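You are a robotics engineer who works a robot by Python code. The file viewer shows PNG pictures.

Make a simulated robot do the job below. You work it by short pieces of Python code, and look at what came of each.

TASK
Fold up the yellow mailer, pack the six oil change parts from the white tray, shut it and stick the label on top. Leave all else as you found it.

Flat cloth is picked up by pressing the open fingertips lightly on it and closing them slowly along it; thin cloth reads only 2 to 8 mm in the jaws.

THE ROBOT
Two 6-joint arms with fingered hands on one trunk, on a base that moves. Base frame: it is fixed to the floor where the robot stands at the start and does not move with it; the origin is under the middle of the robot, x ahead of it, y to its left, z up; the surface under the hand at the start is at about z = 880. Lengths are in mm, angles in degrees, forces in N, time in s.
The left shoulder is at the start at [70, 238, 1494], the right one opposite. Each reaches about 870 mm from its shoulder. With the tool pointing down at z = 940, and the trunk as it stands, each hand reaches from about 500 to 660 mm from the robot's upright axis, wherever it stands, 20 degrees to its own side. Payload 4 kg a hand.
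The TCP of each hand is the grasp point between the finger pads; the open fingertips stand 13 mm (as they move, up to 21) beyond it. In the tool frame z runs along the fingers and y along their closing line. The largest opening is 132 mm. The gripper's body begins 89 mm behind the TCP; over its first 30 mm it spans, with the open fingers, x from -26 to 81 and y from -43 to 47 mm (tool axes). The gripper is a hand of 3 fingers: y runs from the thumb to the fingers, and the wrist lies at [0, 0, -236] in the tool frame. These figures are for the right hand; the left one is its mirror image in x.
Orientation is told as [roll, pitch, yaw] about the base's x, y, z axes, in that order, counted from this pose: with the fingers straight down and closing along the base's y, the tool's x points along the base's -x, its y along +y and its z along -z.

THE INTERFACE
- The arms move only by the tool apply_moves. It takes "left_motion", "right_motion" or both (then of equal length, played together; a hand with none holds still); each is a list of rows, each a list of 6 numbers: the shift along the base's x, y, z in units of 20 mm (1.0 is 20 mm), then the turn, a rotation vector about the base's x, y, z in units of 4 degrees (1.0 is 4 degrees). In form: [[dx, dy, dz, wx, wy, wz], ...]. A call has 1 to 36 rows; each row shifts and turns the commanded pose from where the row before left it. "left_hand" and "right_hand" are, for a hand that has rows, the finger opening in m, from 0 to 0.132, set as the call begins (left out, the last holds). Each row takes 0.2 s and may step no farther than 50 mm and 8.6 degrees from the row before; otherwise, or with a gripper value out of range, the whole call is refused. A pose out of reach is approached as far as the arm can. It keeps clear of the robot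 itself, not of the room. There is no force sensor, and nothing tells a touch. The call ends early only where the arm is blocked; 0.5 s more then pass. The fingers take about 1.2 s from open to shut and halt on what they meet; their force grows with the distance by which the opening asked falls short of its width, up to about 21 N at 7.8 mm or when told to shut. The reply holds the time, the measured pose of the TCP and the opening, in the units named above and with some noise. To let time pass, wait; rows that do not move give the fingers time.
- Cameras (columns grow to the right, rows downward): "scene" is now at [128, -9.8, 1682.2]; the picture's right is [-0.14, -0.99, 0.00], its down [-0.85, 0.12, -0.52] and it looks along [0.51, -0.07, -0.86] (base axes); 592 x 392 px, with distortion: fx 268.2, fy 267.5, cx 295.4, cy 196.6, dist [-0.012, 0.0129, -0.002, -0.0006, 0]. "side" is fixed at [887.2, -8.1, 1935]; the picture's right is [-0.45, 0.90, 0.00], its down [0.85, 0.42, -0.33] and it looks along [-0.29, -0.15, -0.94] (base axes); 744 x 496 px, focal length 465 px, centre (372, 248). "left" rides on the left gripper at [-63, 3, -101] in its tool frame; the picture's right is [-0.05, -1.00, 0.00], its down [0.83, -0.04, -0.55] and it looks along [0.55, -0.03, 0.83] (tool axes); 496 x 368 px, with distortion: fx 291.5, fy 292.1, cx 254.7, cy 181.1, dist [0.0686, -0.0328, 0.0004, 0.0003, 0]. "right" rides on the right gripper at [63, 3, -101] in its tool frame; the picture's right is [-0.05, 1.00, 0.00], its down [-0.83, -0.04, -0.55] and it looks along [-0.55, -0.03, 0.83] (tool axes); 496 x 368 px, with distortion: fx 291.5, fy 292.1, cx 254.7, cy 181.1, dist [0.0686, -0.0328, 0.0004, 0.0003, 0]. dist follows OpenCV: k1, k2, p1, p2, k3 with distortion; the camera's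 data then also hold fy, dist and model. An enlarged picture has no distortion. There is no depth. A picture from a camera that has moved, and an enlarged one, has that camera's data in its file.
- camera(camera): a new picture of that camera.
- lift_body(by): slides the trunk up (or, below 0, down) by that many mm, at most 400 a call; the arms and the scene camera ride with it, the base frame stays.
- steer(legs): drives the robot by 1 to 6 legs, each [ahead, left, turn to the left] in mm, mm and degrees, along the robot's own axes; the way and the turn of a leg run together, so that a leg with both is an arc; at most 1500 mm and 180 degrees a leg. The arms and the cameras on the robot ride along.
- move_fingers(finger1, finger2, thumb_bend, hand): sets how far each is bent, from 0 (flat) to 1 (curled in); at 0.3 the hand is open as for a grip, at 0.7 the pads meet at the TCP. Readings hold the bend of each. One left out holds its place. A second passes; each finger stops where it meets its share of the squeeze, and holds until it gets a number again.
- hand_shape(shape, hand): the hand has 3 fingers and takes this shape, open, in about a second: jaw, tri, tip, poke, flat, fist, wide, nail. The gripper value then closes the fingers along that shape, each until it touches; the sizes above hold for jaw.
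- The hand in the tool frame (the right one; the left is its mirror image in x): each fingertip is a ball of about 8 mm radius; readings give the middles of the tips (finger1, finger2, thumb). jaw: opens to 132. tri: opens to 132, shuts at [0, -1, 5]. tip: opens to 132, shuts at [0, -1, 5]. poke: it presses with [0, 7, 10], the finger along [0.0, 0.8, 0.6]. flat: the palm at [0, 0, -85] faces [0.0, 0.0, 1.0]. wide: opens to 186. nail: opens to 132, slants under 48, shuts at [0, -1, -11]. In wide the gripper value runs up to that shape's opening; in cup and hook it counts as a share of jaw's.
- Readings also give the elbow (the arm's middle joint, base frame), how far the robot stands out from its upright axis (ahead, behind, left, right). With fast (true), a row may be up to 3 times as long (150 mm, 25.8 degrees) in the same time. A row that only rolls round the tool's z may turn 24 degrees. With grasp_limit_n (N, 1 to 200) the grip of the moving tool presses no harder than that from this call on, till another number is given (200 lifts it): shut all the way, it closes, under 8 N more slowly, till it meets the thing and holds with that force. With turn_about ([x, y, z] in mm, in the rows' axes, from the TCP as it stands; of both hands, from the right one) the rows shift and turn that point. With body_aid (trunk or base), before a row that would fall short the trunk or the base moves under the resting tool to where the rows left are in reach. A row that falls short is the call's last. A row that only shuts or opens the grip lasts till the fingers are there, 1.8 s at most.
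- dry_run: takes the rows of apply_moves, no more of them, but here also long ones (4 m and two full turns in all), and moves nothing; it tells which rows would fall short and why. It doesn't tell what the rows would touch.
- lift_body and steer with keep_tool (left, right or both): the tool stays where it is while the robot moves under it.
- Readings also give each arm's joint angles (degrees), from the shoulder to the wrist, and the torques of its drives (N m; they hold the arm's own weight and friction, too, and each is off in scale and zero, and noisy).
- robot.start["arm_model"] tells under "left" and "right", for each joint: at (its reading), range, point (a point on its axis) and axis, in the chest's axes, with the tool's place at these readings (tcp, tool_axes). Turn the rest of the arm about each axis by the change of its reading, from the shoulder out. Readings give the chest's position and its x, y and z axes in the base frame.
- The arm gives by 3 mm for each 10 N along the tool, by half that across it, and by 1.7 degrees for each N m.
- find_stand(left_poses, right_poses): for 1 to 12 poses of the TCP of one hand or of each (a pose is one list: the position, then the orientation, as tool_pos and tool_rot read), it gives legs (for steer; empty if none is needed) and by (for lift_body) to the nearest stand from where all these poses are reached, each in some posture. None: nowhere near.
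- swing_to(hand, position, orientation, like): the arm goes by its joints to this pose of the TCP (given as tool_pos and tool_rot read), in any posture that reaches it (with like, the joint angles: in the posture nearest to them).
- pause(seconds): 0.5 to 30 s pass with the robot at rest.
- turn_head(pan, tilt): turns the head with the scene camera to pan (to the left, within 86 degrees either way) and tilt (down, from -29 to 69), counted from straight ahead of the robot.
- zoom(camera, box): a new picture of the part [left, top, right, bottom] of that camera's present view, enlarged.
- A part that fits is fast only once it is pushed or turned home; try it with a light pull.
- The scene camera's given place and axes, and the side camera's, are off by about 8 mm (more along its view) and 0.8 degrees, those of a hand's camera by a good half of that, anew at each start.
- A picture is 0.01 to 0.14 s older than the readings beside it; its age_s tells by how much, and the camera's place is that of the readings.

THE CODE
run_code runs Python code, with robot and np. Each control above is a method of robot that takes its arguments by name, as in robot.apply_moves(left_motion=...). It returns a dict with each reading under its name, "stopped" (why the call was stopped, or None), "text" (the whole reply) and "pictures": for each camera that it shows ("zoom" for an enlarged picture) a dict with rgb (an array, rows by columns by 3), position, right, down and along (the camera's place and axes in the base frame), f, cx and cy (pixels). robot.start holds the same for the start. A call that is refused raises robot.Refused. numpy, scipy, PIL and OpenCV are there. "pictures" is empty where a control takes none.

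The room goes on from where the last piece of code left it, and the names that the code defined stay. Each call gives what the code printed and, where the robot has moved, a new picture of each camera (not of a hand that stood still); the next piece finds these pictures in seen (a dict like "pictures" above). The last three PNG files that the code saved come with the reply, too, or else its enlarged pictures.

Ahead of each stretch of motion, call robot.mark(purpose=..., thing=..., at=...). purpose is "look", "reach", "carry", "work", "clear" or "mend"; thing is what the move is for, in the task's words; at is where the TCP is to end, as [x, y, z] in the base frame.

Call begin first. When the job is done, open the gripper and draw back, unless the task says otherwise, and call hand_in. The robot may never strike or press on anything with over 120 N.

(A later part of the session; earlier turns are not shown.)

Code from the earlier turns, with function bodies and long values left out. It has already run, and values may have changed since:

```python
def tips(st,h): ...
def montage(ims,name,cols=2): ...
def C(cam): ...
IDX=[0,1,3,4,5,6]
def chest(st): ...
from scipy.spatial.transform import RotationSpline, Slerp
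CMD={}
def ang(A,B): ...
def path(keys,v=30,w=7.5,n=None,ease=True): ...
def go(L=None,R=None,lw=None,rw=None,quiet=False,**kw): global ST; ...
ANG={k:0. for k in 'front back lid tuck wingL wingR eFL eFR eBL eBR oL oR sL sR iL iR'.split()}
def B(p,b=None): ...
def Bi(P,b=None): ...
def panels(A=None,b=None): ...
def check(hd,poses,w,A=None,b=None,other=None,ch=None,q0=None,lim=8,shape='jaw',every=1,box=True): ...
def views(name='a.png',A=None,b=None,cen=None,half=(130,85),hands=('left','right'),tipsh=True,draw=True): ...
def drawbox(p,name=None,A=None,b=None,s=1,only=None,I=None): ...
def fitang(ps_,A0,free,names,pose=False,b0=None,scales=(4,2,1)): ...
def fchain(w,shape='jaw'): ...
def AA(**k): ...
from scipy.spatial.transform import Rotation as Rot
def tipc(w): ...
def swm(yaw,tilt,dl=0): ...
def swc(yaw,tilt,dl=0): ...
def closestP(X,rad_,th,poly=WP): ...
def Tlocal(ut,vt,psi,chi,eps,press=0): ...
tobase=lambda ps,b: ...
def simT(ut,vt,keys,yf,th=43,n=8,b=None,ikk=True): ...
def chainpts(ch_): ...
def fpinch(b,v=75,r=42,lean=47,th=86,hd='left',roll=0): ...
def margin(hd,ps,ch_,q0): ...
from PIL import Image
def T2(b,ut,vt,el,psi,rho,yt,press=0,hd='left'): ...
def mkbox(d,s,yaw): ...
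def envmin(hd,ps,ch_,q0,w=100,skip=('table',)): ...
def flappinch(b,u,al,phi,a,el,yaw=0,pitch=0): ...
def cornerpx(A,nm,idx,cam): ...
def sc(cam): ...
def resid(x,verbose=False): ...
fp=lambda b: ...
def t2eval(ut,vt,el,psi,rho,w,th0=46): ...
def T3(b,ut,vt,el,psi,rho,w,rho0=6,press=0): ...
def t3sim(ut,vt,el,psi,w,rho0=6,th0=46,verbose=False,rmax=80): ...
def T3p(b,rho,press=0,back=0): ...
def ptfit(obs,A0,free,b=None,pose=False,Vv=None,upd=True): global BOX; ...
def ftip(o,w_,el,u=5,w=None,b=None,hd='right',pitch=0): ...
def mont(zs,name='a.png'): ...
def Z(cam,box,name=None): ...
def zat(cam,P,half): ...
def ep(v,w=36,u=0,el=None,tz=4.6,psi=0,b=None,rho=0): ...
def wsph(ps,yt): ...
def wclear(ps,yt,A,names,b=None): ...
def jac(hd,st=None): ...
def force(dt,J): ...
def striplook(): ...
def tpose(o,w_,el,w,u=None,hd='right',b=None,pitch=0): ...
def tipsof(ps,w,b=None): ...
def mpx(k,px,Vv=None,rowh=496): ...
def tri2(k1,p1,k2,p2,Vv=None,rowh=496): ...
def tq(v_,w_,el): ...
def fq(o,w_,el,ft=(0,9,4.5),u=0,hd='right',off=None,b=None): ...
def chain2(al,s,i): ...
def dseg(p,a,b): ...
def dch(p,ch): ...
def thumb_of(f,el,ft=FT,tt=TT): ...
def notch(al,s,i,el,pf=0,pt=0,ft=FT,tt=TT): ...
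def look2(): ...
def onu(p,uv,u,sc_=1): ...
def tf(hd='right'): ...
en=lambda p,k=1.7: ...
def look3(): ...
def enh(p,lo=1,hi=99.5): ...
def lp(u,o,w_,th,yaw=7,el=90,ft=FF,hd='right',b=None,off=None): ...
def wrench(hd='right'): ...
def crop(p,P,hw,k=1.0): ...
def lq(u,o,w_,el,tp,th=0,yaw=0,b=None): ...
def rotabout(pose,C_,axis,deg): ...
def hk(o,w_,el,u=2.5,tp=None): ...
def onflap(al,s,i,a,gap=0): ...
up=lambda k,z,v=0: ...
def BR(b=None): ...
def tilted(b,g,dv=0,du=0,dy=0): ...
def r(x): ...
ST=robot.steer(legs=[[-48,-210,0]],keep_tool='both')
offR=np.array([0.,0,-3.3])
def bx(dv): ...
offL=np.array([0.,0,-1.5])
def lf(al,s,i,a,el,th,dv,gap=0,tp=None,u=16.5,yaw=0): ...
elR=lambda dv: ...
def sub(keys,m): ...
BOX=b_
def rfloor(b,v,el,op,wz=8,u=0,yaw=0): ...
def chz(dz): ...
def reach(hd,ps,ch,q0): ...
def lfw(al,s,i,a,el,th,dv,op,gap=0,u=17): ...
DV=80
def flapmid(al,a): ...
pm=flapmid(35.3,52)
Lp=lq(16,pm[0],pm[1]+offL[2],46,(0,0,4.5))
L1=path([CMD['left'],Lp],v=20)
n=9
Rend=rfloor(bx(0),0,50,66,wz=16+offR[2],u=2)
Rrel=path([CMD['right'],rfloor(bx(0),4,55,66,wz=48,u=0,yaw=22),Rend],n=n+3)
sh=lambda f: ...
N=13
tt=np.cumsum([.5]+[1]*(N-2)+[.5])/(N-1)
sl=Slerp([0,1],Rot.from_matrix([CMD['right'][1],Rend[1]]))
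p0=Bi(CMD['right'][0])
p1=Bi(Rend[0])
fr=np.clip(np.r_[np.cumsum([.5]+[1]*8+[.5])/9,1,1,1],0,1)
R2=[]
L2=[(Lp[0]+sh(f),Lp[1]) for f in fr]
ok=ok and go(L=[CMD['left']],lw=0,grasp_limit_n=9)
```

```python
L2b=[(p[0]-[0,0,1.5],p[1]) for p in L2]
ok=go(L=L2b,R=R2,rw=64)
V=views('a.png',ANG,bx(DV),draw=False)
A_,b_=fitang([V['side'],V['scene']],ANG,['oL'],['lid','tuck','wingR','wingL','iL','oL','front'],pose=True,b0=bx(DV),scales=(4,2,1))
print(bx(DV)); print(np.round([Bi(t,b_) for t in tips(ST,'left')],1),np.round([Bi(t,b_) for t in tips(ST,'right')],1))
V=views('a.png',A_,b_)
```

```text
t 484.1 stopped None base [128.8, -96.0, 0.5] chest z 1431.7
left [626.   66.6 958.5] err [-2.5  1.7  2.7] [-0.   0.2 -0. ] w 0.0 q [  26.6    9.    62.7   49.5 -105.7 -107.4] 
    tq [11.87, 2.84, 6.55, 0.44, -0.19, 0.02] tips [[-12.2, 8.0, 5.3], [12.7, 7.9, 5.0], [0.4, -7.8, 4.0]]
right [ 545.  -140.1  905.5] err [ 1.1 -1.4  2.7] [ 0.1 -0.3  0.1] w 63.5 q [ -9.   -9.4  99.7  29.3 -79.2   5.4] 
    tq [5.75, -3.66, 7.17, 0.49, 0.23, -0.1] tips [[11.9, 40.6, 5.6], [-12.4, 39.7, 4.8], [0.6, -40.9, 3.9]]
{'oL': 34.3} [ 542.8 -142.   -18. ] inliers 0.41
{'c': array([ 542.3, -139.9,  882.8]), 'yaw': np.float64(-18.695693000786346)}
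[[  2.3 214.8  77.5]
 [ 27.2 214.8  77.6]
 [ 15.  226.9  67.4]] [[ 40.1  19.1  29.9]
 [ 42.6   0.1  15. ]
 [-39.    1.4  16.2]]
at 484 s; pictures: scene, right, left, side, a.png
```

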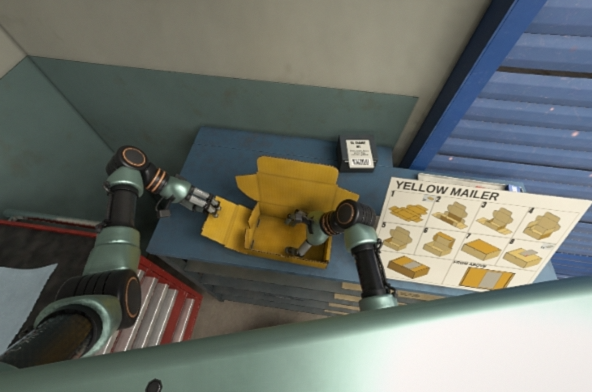

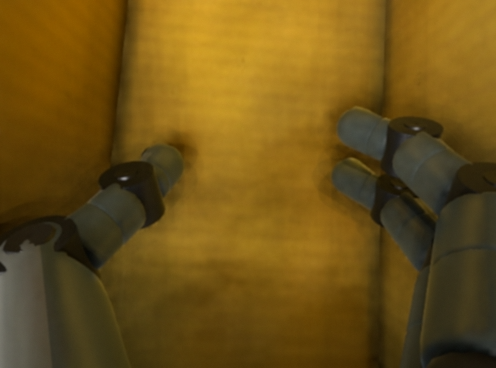

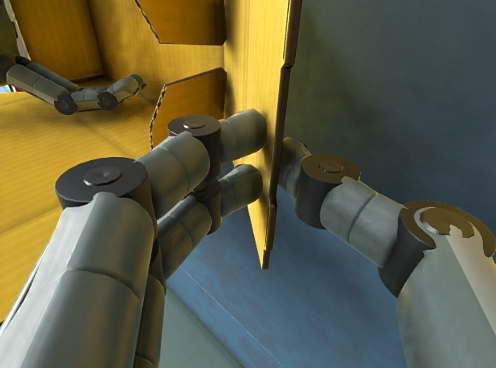

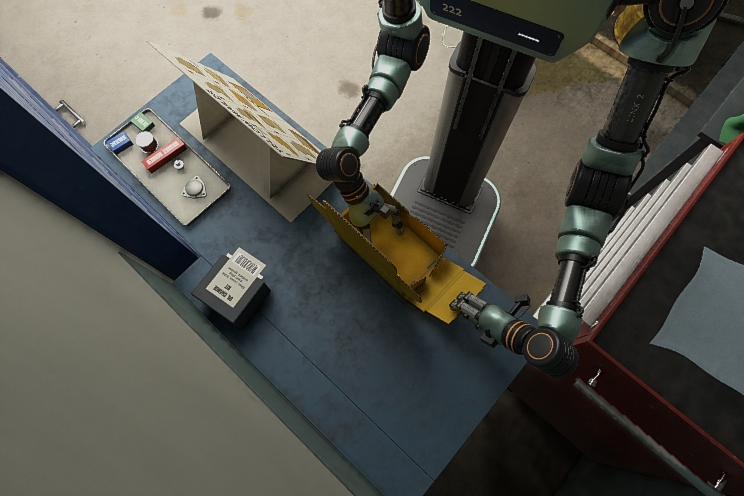

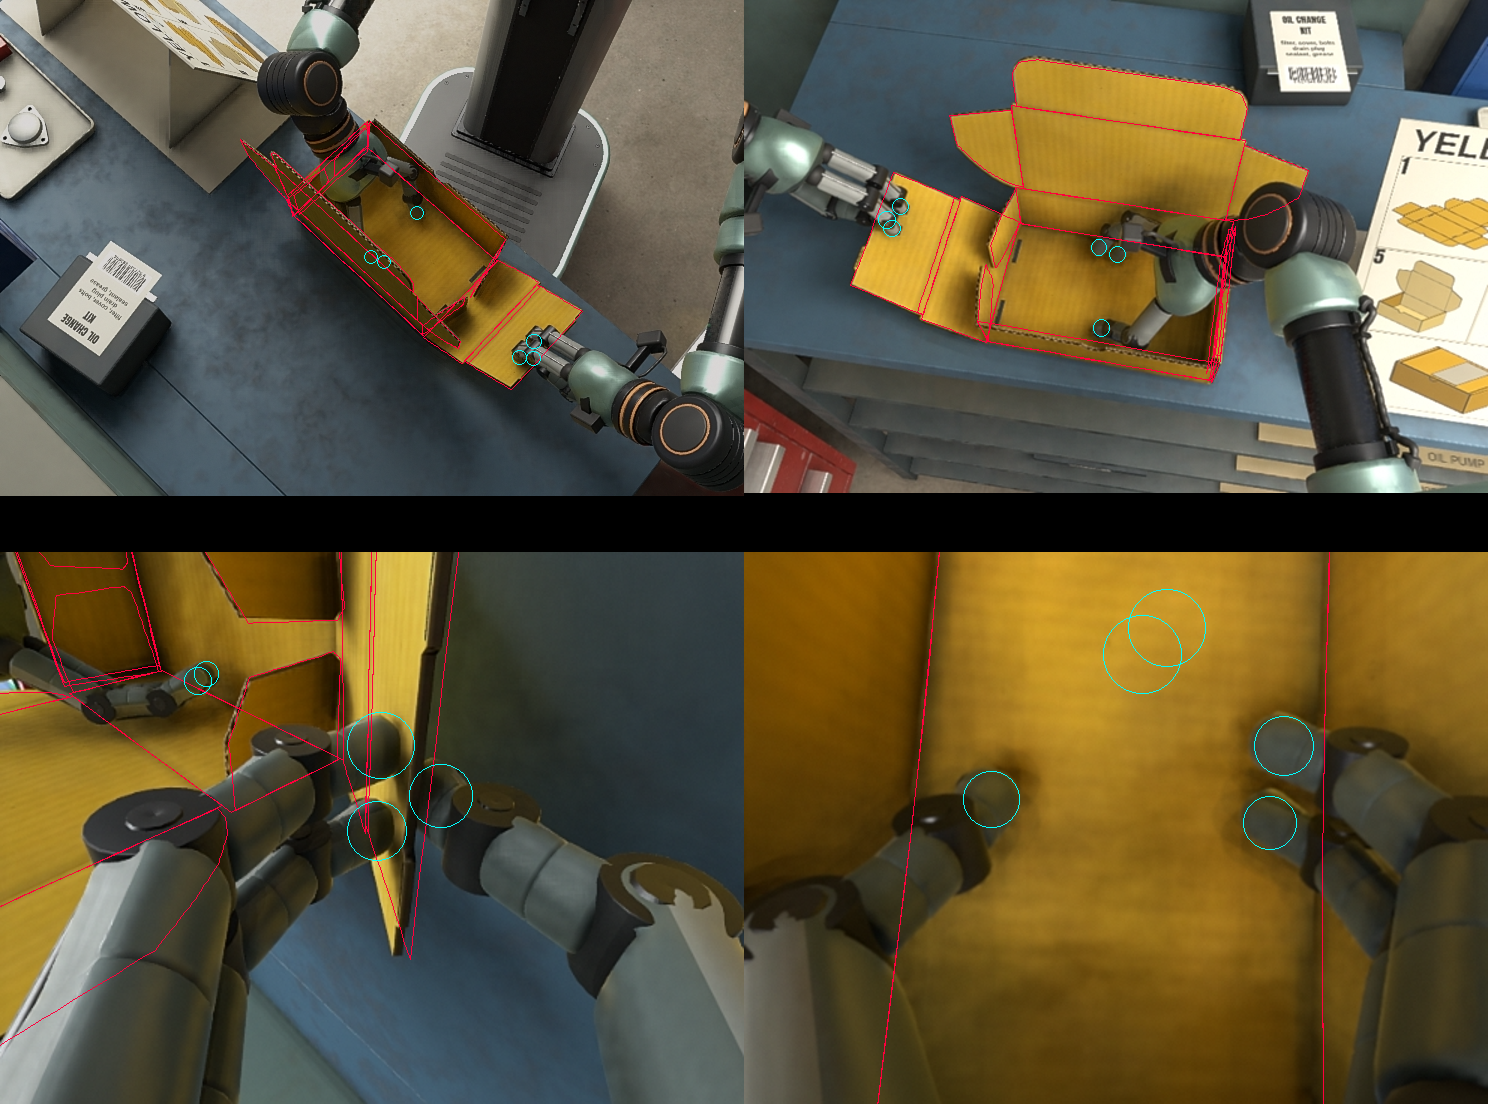

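```python
BOX=b_; B0=dict(BOX); ANG.update(A_); ANG['oL']=35.5
def lfw(al,s,i,a,el,th,op,gap=0,u=17,dv=0):
    t=tipc(op); return lf(al,s,i,a,el,th,dv,gap=gap,tp=(-12,t[0],t[1]),u=u)
K=[CMD['left'],lfw(36,0,0,72,46,0,36,gap=-32),lfw(36,0,0,87,46,0,36,gap=-18),lfw(36,0,0,84,45,0,36,gap=-2),lfw(37,0,0,68,43,0,36,gap=3),lfw(49,2,2,58,41,0,36),lfw(64,8,8,54,40,0,36)]
m=[2,1,1,1,2,3]
La=sub(K,m)
As=[AA(oL=36)]*5+[AA(oL=42),AA(oL=49,sL=2,iL=2),AA(oL=54,sL=4,iL=4),AA(oL=59,sL=6,iL=6),AA(oL=64,sL=8,iL=8)]
Rp=(CMD['right'][0]-[0,0,15],CMD['right'][1])
q=check('left',La,36,As,BOX,lim=4,other=(*Rp,64,'jaw'))
seq=[(64,8,8,54,40,0),(78,14,14,52,40,0),(88,23,23,50,41,0),(90,35,34,48,44,2),(90,46,44,46,48,5),(90,55,53,45,53,10)]
K2=[lfw(*s,70) for s in seq]; K2[0]=La[-1]
print(np.round([Bi(k[0]) for k in K2]))
check('left',K2[1:],70,[AA(oL=s[0],sL=s[1],iL=s[2],eFL=90,eBL=90) for s in seq[1:]],BOX,lim=6,q0=q,other=(*Rp,64,'jaw'))
```

```text
0 [639  72 966] [  30    9   58   49 -105 -108]  
1 [645  80 970] [  31   10   56   50 -105 -109]  
2 [652  99 968] [  34   12   51   50 -105 -112]  
3 [654 105 953] [  36   12   44   50 -102 -116]  
4 [650  94 941] [  37   11   39   51 -100 -118]  iL:f1:-1
5 [646  81 949] [  35   11   44   52 -102 -115]  iL:f1:-4
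6 [640  65 962] [  32   10   51   53 -104 -111]  iL:f1:-3
7 [637  53 969] [  31    9   55   53 -105 -109]  iL:f1:-0
8 [632  39 976] [  29    8   58   54 -105 -106]  iL:f1:1
9 [628  25 983] [  28    6   62   53 -106 -104]  iL:f1tip:0
[[ 29. 185. 100.]
 [ 29. 154.  95.]
 [ 29. 118.  86.]
 [ 30. 102.  71.]
 [ 31.  98.  57.]
 [ 33. 100.  46.]]
0 [618  -4 977] [  26    3   65   51 -105 -103]  iL:f1tip:-0
1 [607 -39 969] [  23   -2   68   46 -104 -101]  iL:f1tip:-1
2 [603 -54 954] [  21   -4   70   41 -101 -103]  oL:thtip:6 iL:f1tip:-1
3 [603 -58 940] [  18   -6   73   36  -98 -105]  oL:thtip:5 iL:f1tip:-2
4 [605 -57 929] [  14   -8   78   31  -94 -108]  iL:f1tip:-1
at 484 s; pictures: none, as the robot has not moved
```

```python
robot.mark(purpose="work",thing="yellow mailer (hold the floor, raise the left side wall)",at=[float(x) for x in La[-1][0]])
free=np.array([ST['right_joint torques'][i] for i in IDX])
Rr=sub([CMD['right'],Rp],[3])
ok=go(L=[CMD['left']]*2+La,R=Rr,lw=36,grasp_limit_n=200)
print('F',tf('right').round(1))
V=views('a.png',ANG,BOX,draw=False)
A_,b_=fitang([V['side'],V['scene']],AA(oL=64,sL=6,iL=6,eFL=87,eBL=87),['oL','sL'],['lid','tuck','wingR','wingL','iL','oL','front'],pose=True,b0=BOX,scales=(4,2,1))
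print(np.round([Bi(t,b_) for t in tips(ST,'left')],1),np.round([Bi(t,b_) for t in tips(ST,'right')],1))
V=views('a.png',A_,b_)
```

```text
t 487.0 stopped None base [128.8, -96.0, 0.5] chest z 1431.4
left [622.1  25.6 988.3] err [-5.6  0.4  5. ] [ 0.  -0.2  0.2] w 37.4 q [  25.8    6.6   66.3   54.5 -107.1 -102.2] 
    tq [12.43, 1.62, 5.79, 0.9, -0.43, 0.07] tips [[-12.4, 26.3, 4.3], [11.9, 26.9, 4.8], [-0.8, -27.5, 3.9]]
right [ 545.  -140.   900.8] err [ 1.1 -1.3 13. ] [0.5 0.1 0.2] w 63.8 q [ -8.4  -8.8  97.9  30.6 -78.3   5.2] 
    tq [-1.5, 0.52, -0.47, -1.6, -0.32, -0.33] tips [[11.9, 40.6, 5.6], [-12.4, 39.7, 4.8], [0.6, -40.9, 3.9]]
F [ 0.2 -0.2 20.7]
{'oL': 25.3, 'sL': 43.1} [ 542.4 -142.8  -17.7] inliers 0.38
[[ 12.1 164.5 122.8]
 [ 36.4 163.7 123. ]
 [ 23.9 199.4  81.9]] [[ 40.3  20.   25. ]
 [ 42.6   1.1   9.9]
 [-39.    2.5  11.8]]
at 487 s; pictures: scene, right, left, side, a.png
```

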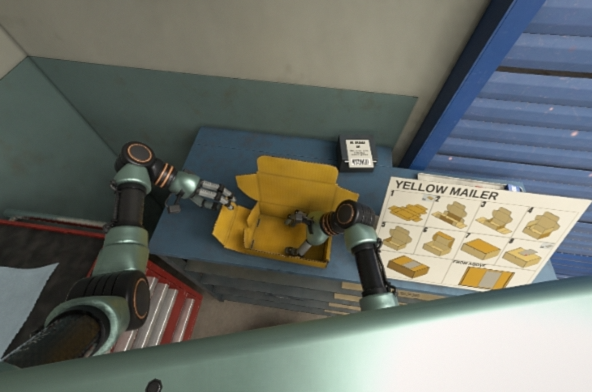

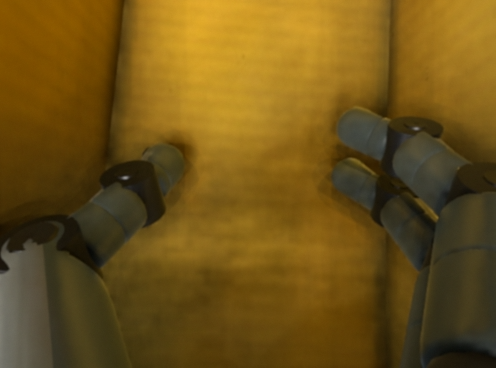

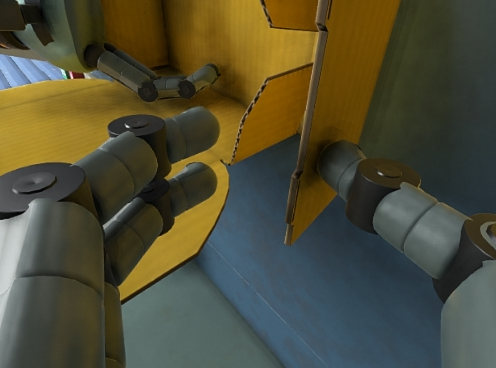

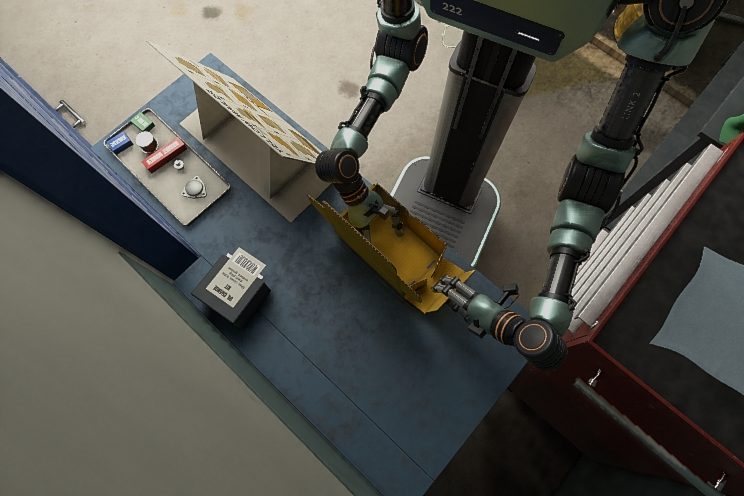

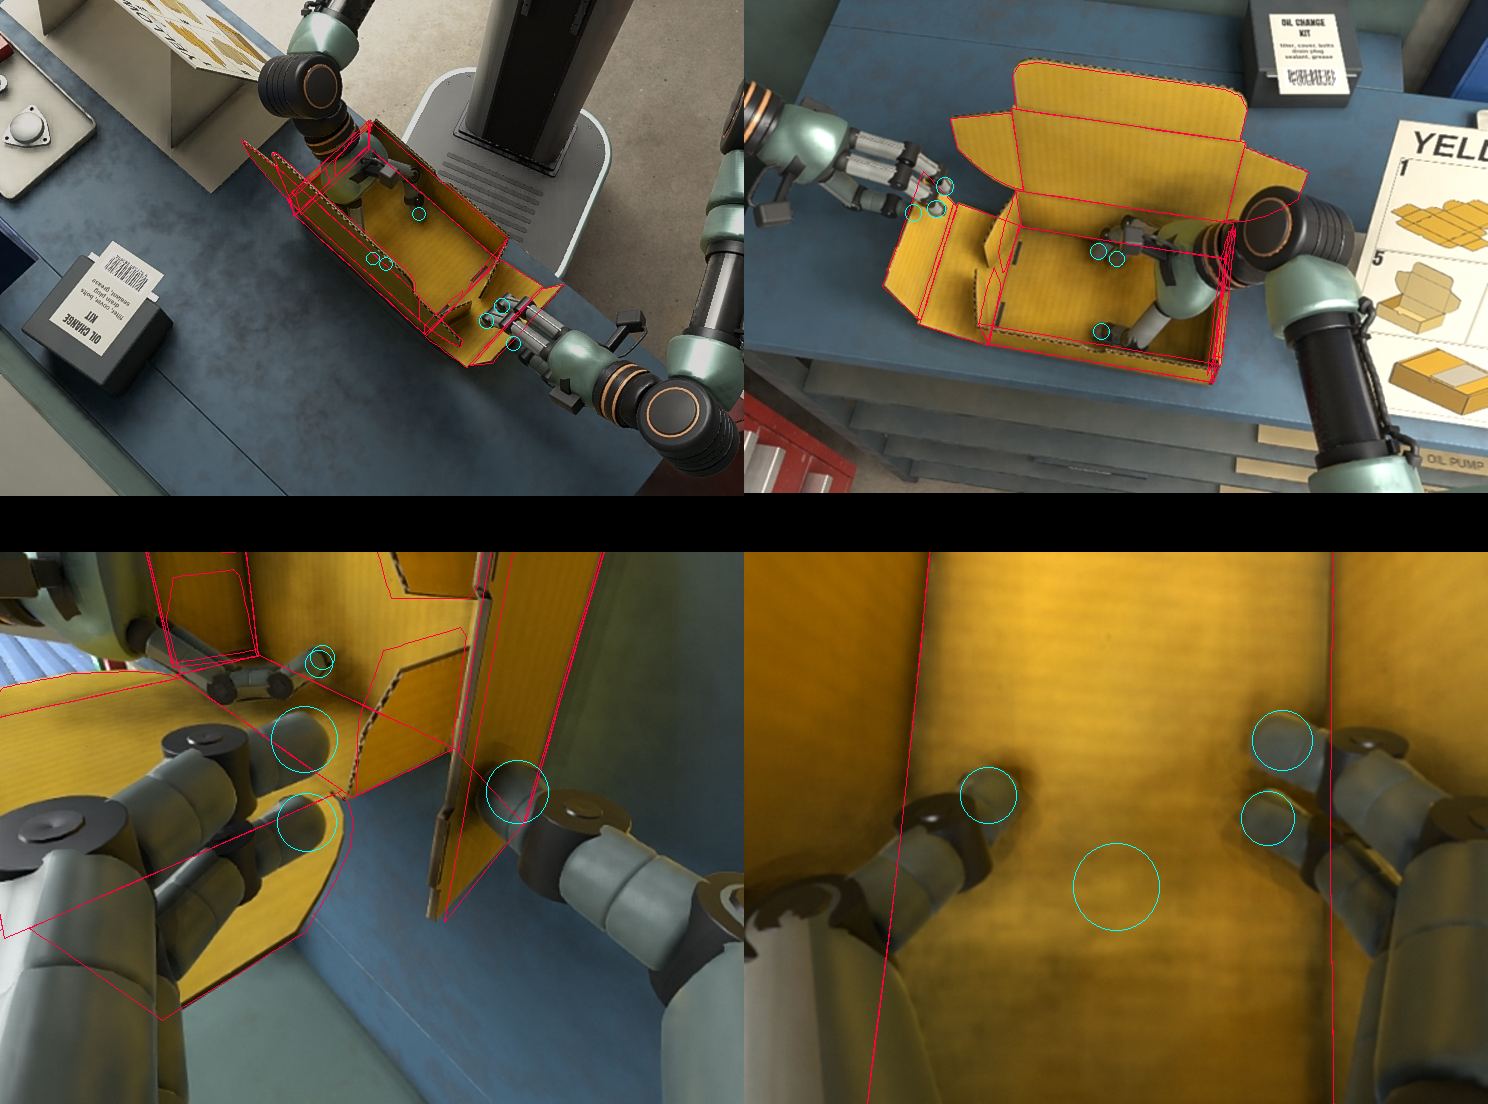

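```python
cen=B([0,150,35],b_)
p1=zat('side',cen,42);p2=zat('scene',cen,32)
A2,_=fitang([p1,p2],dict(A_,oL=25,sL=24,iL=24,eFL=75,eBL=68),['oL','sL','iL'],['iL','oL','sL'],b0=b_,scales=(3,2,1))
ims=[]
for p in (p1,p2):
    s=744/p['rgb'].shape[1]
    ims+= [Image.fromarray(p['rgb']).resize((744,int(p['rgb'].shape[0]*s))),drawbox(p,None,A2,b_,s)]
montage(ims,'a.png')
```

```text
{'oL': 24.2, 'sL': 38.4, 'iL': 12.8}  inliers 0.81
at 487 s; pictures: a.png
```

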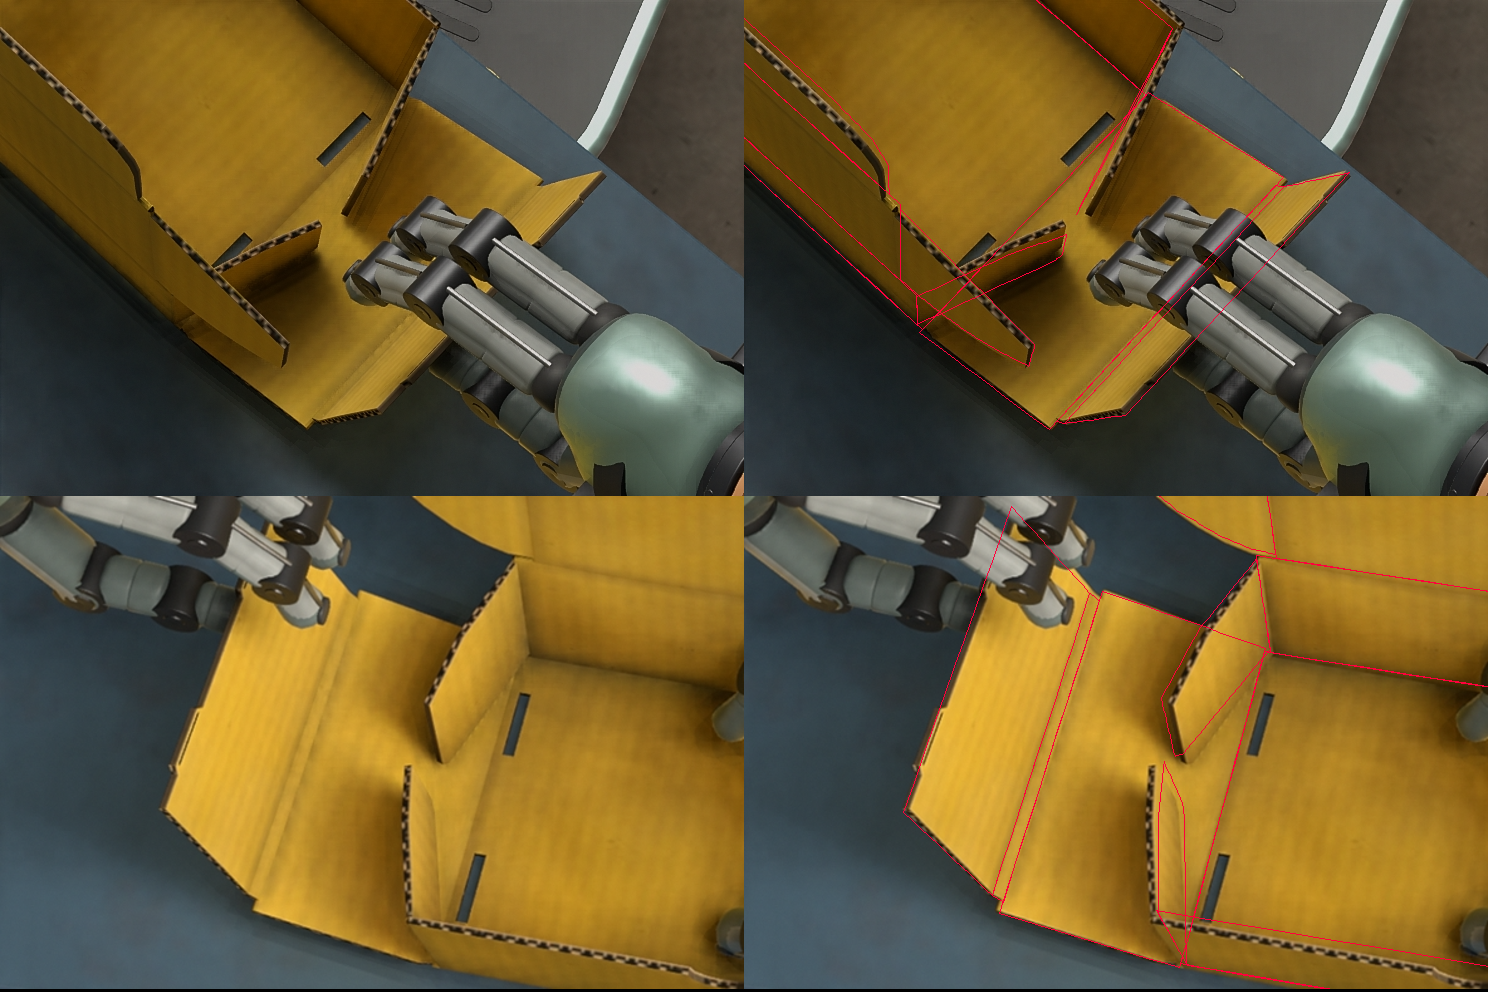

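```python
ANG.update(A2); ANG.update(eFL=72,eBL=69)
pn=panels(ANG,BOX)
for k in ('eFL','eBL'):
    print(k,pn[k][1] if len(pn[k])>1 else '')
    X=pn[k][0][0]+np.c_[np.array(pn[k][1]),np.zeros(len(pn[k][1]))]@pn[k][0][1].T if np.array(pn[k][1]).shape[1]==2 else None
    if X is not None: print(np.round([Bi(x) for x in X]))
def lt(u,o,w_,el,op,th=0,x=0,b=None,yaw=0):
    t=tipc(op); return lq(u,o,w_,el,(x,t[0],t[1]),th=th,b=b,yaw=yaw)
E=[(8,158,85,52),(2,152,50,62),(2,138,46,63),(2,121,46,64)]
AE=[AA(sL=12,iL=12)]*2+[AA(sL=12,iL=12,eFL=75,eBL=75),AA(sL=12,iL=12,eFL=91,eBL=91,oL=36)]
check('left',[lt(*e,62) for e in E],62,AE,BOX,lim=8,other=(*Rp,64,'jaw'))
print(np.round(fchain(62),1))
```

```text
eFL [(0, 2.7), (58, 2.7), (62.3, 7), (62.3, 51), (37, 64.5), (0, 67)]
[[-67. 111.   2.]
 [-12. 129.   5.]
 [ -8. 130.   9.]
 [-10. 130.  53.]
 [-35. 122.  65.]
 [-71. 111.  66.]]
eBL [(0, -2.7), (58, -2.7), (62.3, -7), (62.3, -51), (37, -64.5), (0, -67)]
[[ 67. 111.   2.]
 [ 13. 132.   7.]
 [ 10. 133.  12.]
 [ 14. 133.  55.]
 [ 39. 124.  67.]
 [ 73. 111.  66.]]
0 [610  38 947] [  22    4   71   41 -104 -104]  
1 [603  37 918] [  18    0   75   27 -102 -105]  table:thtip:8
2 [599  24 915] [  17   -2   77   24 -101 -104]  table:thtip:5 eBL:f2tip:2 eFL:f1tip:1 iL:th:3
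3 [594   8 916] [  16   -5   78   20 -102 -104]  table:thtip:6 eBL:f2tip:1 eFL:f1tip:2 iL:palm:-2
[[ 30.  -88. ]
 [ 53.3 -46.3]
 [ 47.5 -14.6]
 [ 39.5   4.6]]
at 487 s; pictures: none, as the robot has not moved
```

```python
E=[(11,158,85,52),(5,152,48,62),(4.5,138,45.5,63),(4.5,120,45.5,64)]
LE=sub([CMD['left']]+[lt(*e,62) for e in E],[2,2,1,2])
print([round(ang(a[1],b[1]),1) for a,b in zip([CMD['left']]+LE,LE)])
robot.mark(purpose="mend",thing="yellow mailer (push the two left ears in)",at=[float(x) for x in LE[-1][0]])
ok=go(L=LE,lw=62)
print(np.round([Bi(t) for t in tips(ST,'left')],1))
def leftfit(A0,free=('oL','sL','iL'),cen=(0,140,45),b=None,name='a.png',hs=(46,35)):
    b=b or BOX;c_=B(cen,b);p1=zat('side',c_,hs[0]);p2=zat('scene',c_,hs[1])
    A2=fitang([p1,p2],A0,list(free),['iL','oL','sL'],b0=b,scales=(4,2,1))[0] if free else A0
    ims=[]
    for p in (p1,p2,C('left')):
        s=744/p['rgb'].shape[1]
        ims+= [Image.fromarray(p['rgb']).resize((744,int(p['rgb'].shape[0]*s))),drawbox(p,None,A2,b,s)]
    montage(ims,name);return A2
A2=leftfit(AA(oL=36,sL=13,iL=13,eFL=90,eBL=90))
```

```text
[np.float64(6.0), np.float64(6.0), np.float64(5.0), np.float64(5.0), np.float64(1.0), np.float64(0.5), np.float64(0.5)]
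t 489.6 stopped None base [128.8, -96.0, 0.5] chest z 1430.1
left [595.1   7.2 919.8] err [-0.7  0.8  4.7] [0.2 0.2 0.3] w 61.9 q [  15.3   -5.5   80.1   19.9 -102.6 -103.2] 
    tq [10.03, -1.98, 5.65, 0.4, 0.0, 0.06] tips [[-12.1, 38.1, 4.8], [11.5, 38.9, 5.2], [0.2, -39.8, 4.1]]
[[ -8.3 121.6  49.4]
 [ 15.3 120.9  49.3]
 [  3.5 192.1  15.9]]
{'oL': 33.1, 'sL': 24.2, 'iL': -1.8}  inliers 0.61
at 490 s; pictures: scene, left, side, a.png
```

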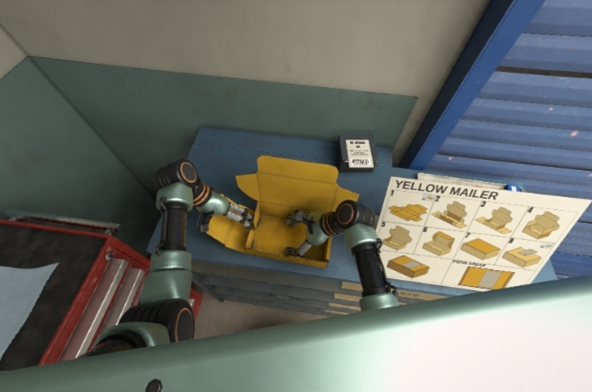

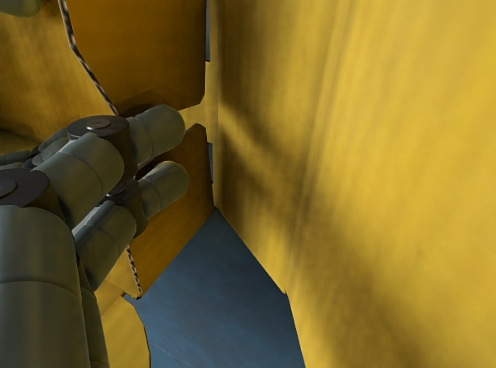

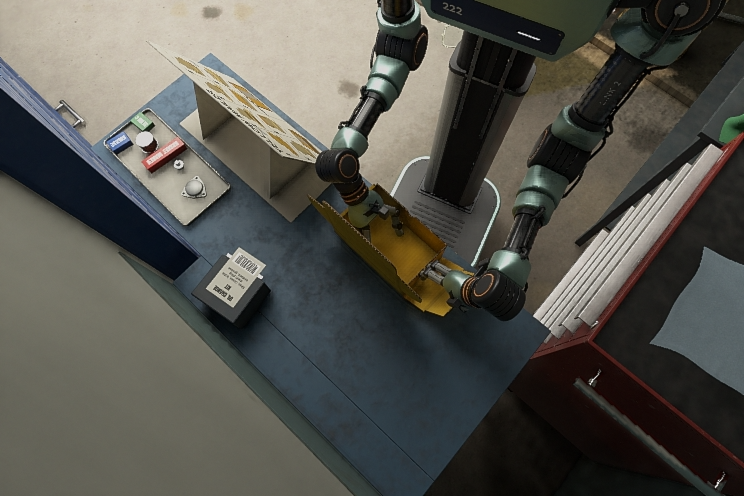

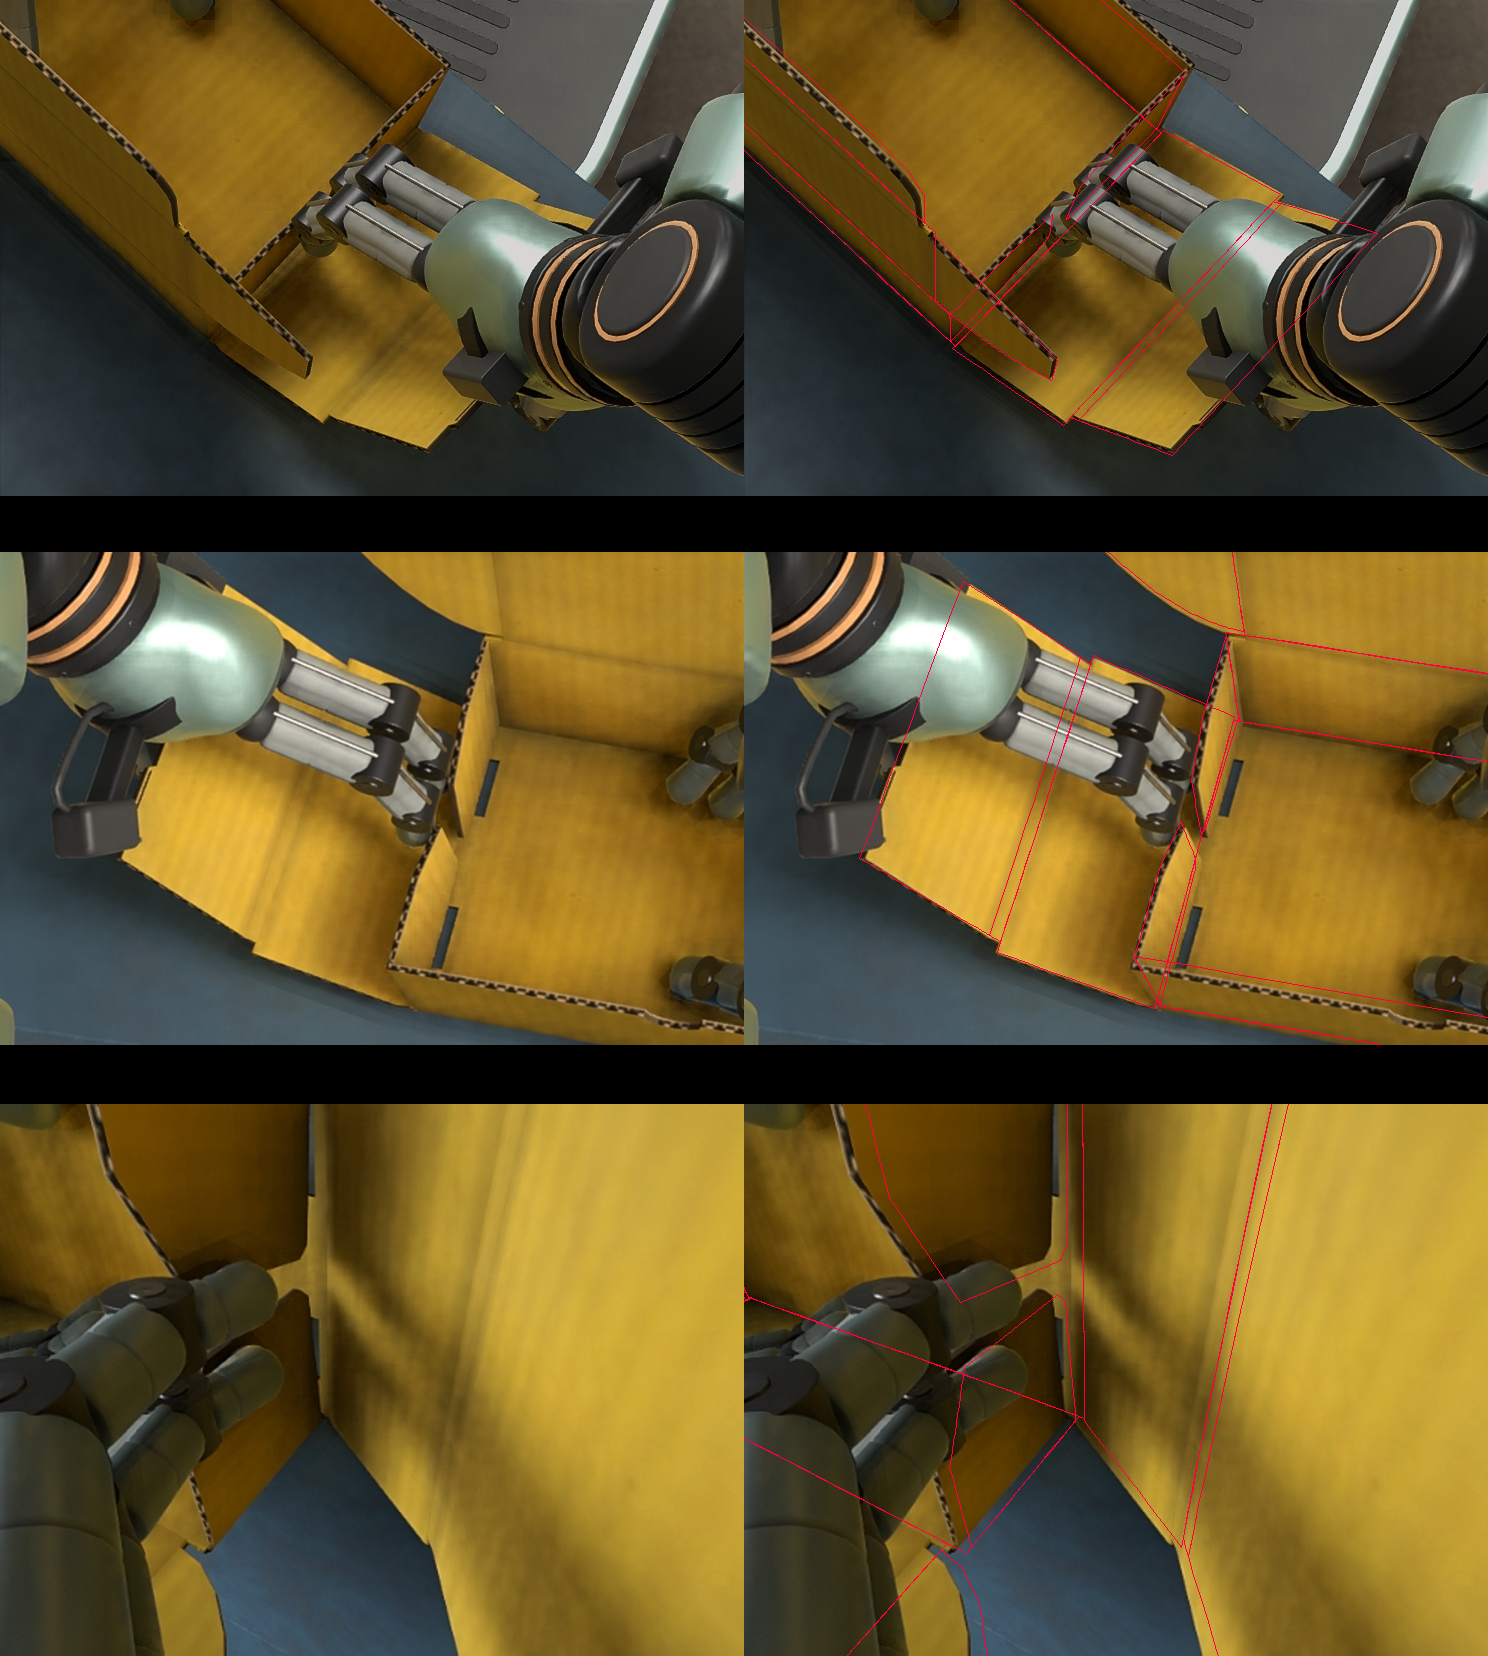

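```python
ANG.update(oL=33,sL=14,iL=9,eFL=83,eBL=83)
print(np.round(chain2(33,14,9)))
G=[(8,135,80,60),(18,185,122,54),(27,226,128,50),(31,243,106,46),(31,236,84,42)]
KG=[CMD['left']]+[lt(*e,50) for e in G]
LG=sub(KG,[2,2,2,1,2])
q=check('left',LG,50,ANG,BOX,lim=14)
seq=[(38,14,9,56,41,0),(52,14,10,54,40,0),(66,16,13,53,40,0)]
K2=[lfw(*s,50,u=19) for s in seq]
check('left',K2,50,[AA(oL=s[0],sL=s[1],iL=s[2],eFL=90,eBL=90) for s in seq],BOX,lim=6,q0=q)
```

```text
[[114.  -1.]
 [172.  37.]
 [177.  42.]
 [214.  98.]]
0 [598   8 932] [  17   -4   79   23 -104 -103]  eBL:f2tip:1 eFL:f1tip:3 oL:thtip:8 sL:thtip:7 iL:th:2
1 [602  14 950] [  19   -3   80   27 -106 -101]  oL:thtip:13 sL:thtip:8 iL:thtip:2
2 [612  32 973] [  21    1   79   34 -109 -100]  iL:thtip:6
3 [626  57 989] [  25    6   75   41 -110 -100]  
4 [638  77 992] [  28    9   69   45 -109 -103]  
5 [647  92 993] [  31   11   63   48 -108 -105]  
6 [656 105 969] [  36   12   48   50 -104 -113]  
7 [656 104 957] [  38   12   42   50 -102 -116]  
8 [653  97 945] [  40   12   35   51 -100 -120]  
0 [644  70 950] [  35   10   44   52 -102 -115]  iL:f1:-1
1 [636  45 969] [  31    8   54   53 -104 -109]  iL:f1tip:0
2 [626  13 981] [  28    5   62   52 -106 -103]  iL:f1tip:-0
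at 490 s; pictures: none, as the robot has not moved
```

```python
robot.mark(purpose="reach",thing="yellow mailer (outer face of the left flap)",at=[float(x) for x in LG[-1][0]])
ok=go(L=LG,lw=50)
print(np.round([Bi(t) for t in tips(ST,'left')],1))
A2=leftfit(ANG,cen=(0,160,55))
```

```text
t 491.9 stopped None base [128.8, -96.0, 0.5] chest z 1432.0
left [652.3  96.8 948.5] err [-1.  -0.6  3.5] [-0.   0.2 -0.3] w 50.5 q [  37.4   11.9   39.8   51.7 -101.8 -118. ] 
    tq [13.46, 3.54, 5.91, 0.42, -0.31, 0.08] tips [[-11.9, 32.1, 4.3], [11.8, 33.4, 5.0], [-0.2, -33.8, 3.8]]
[[ 18.3 236.4  86.8]
 [ 42.  234.9  87.2]
 [ 30.1 280.7  38. ]]
{'oL': 35.8, 'sL': 26.9, 'iL': -4.6}  inliers 0.87
at 492 s; pictures: scene, left, side, a.png
```

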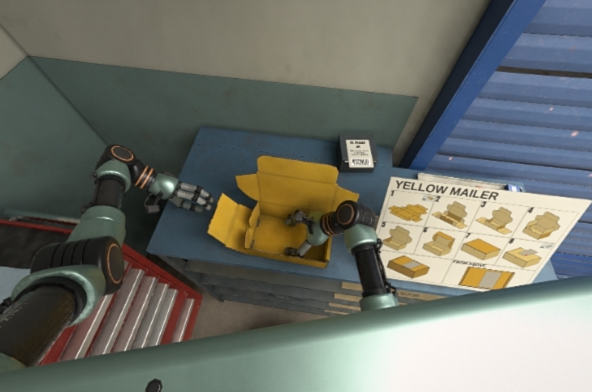

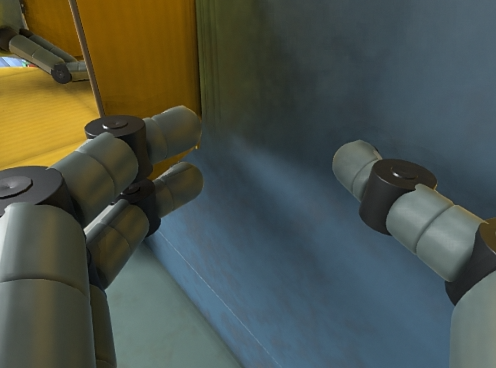

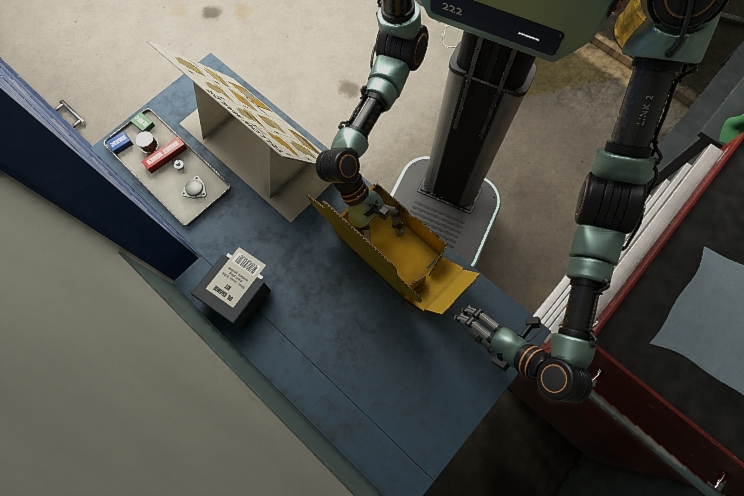

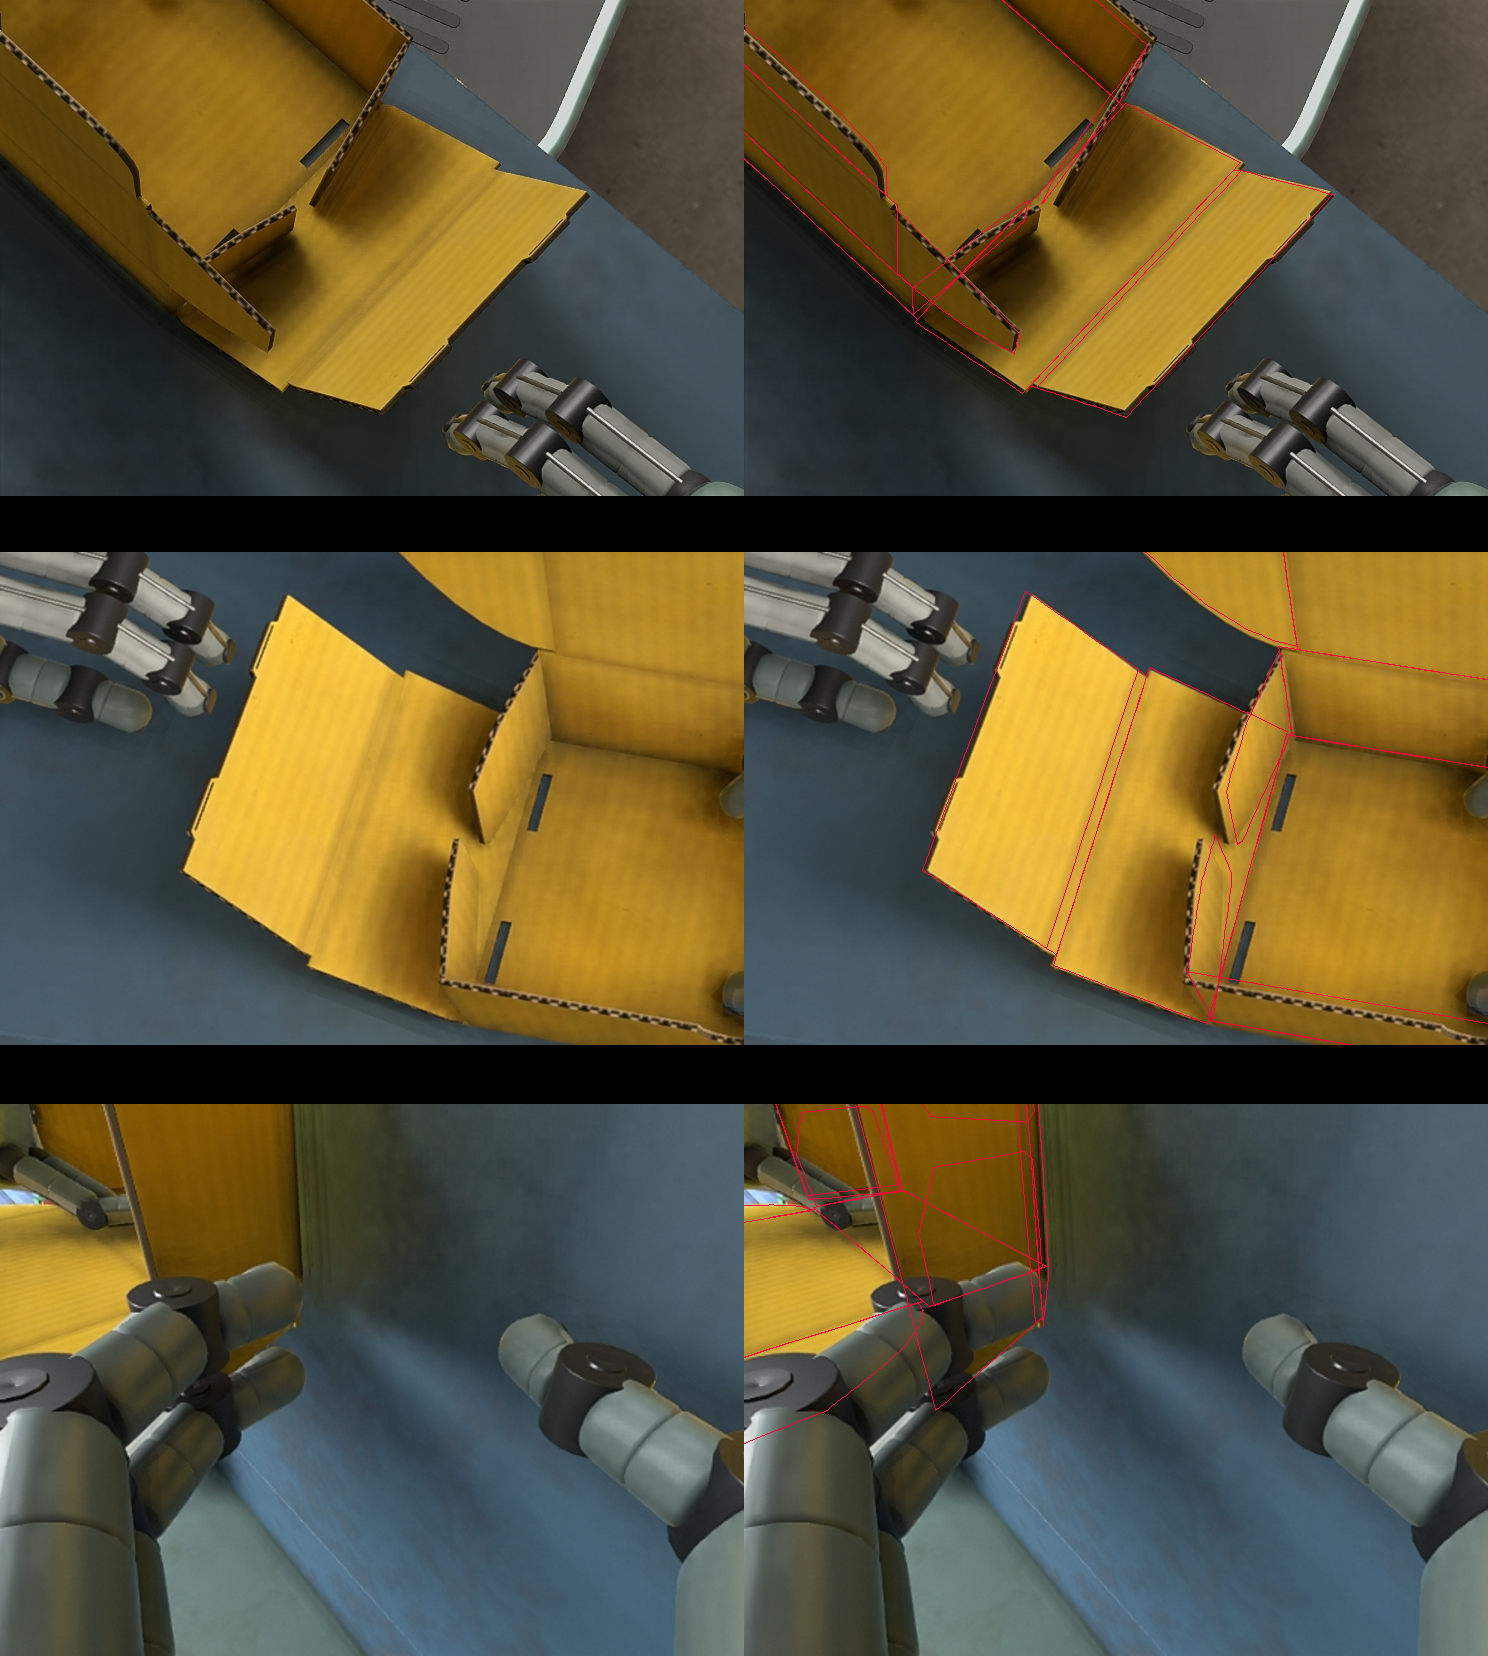

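```python
offL=np.array([1.5,0,-3.2])
seq=[(36,14,9,52,42,0),(50,16,11,50,41,0),(64,18,13,49,40,0),(76,20,15,49,40,0)]
K2=[CMD['left']]+[lfw(*s,50,u=19) for s in seq]
LH=sub(K2,[1,2,2,2])
robot.mark(purpose="work",thing="yellow mailer (raise the left side wall)",at=[float(x) for x in LH[-1][0]])
ok=go(L=LH)
print(np.round([Bi(t) for t in tips(ST,'left')],1))
A2=leftfit(AA(oL=76,sL=20,iL=15,eFL=88,eBL=88),cen=(0,120,60))
```

```text
t 493.8 stopped None base [128.8, -96.0, 0.5] chest z 1431.7
left [615.  -13.1 981.9] err [-2.5 -0.5  2.7] [ 0.3 -0.2 -0.1] w 49.3 q [  24.3    2.    68.2   50.5 -106.1 -100.8] 
    tq [12.2, 0.89, 5.77, 0.74, -0.1, -0.06] tips [[-11.9, 32.1, 4.3], [11.8, 31.7, 6.5], [-0.2, -33.8, 3.8]]
[[ 16.8 120.9 120.8]
 [ 40.5 119.4 119.1]
 [ 28.7 163.9  70.9]]
{'oL': 73.2, 'sL': 201.4, 'iL': -169.0}  inliers 0.58
at 494 s; pictures: scene, left, side, a.png
```

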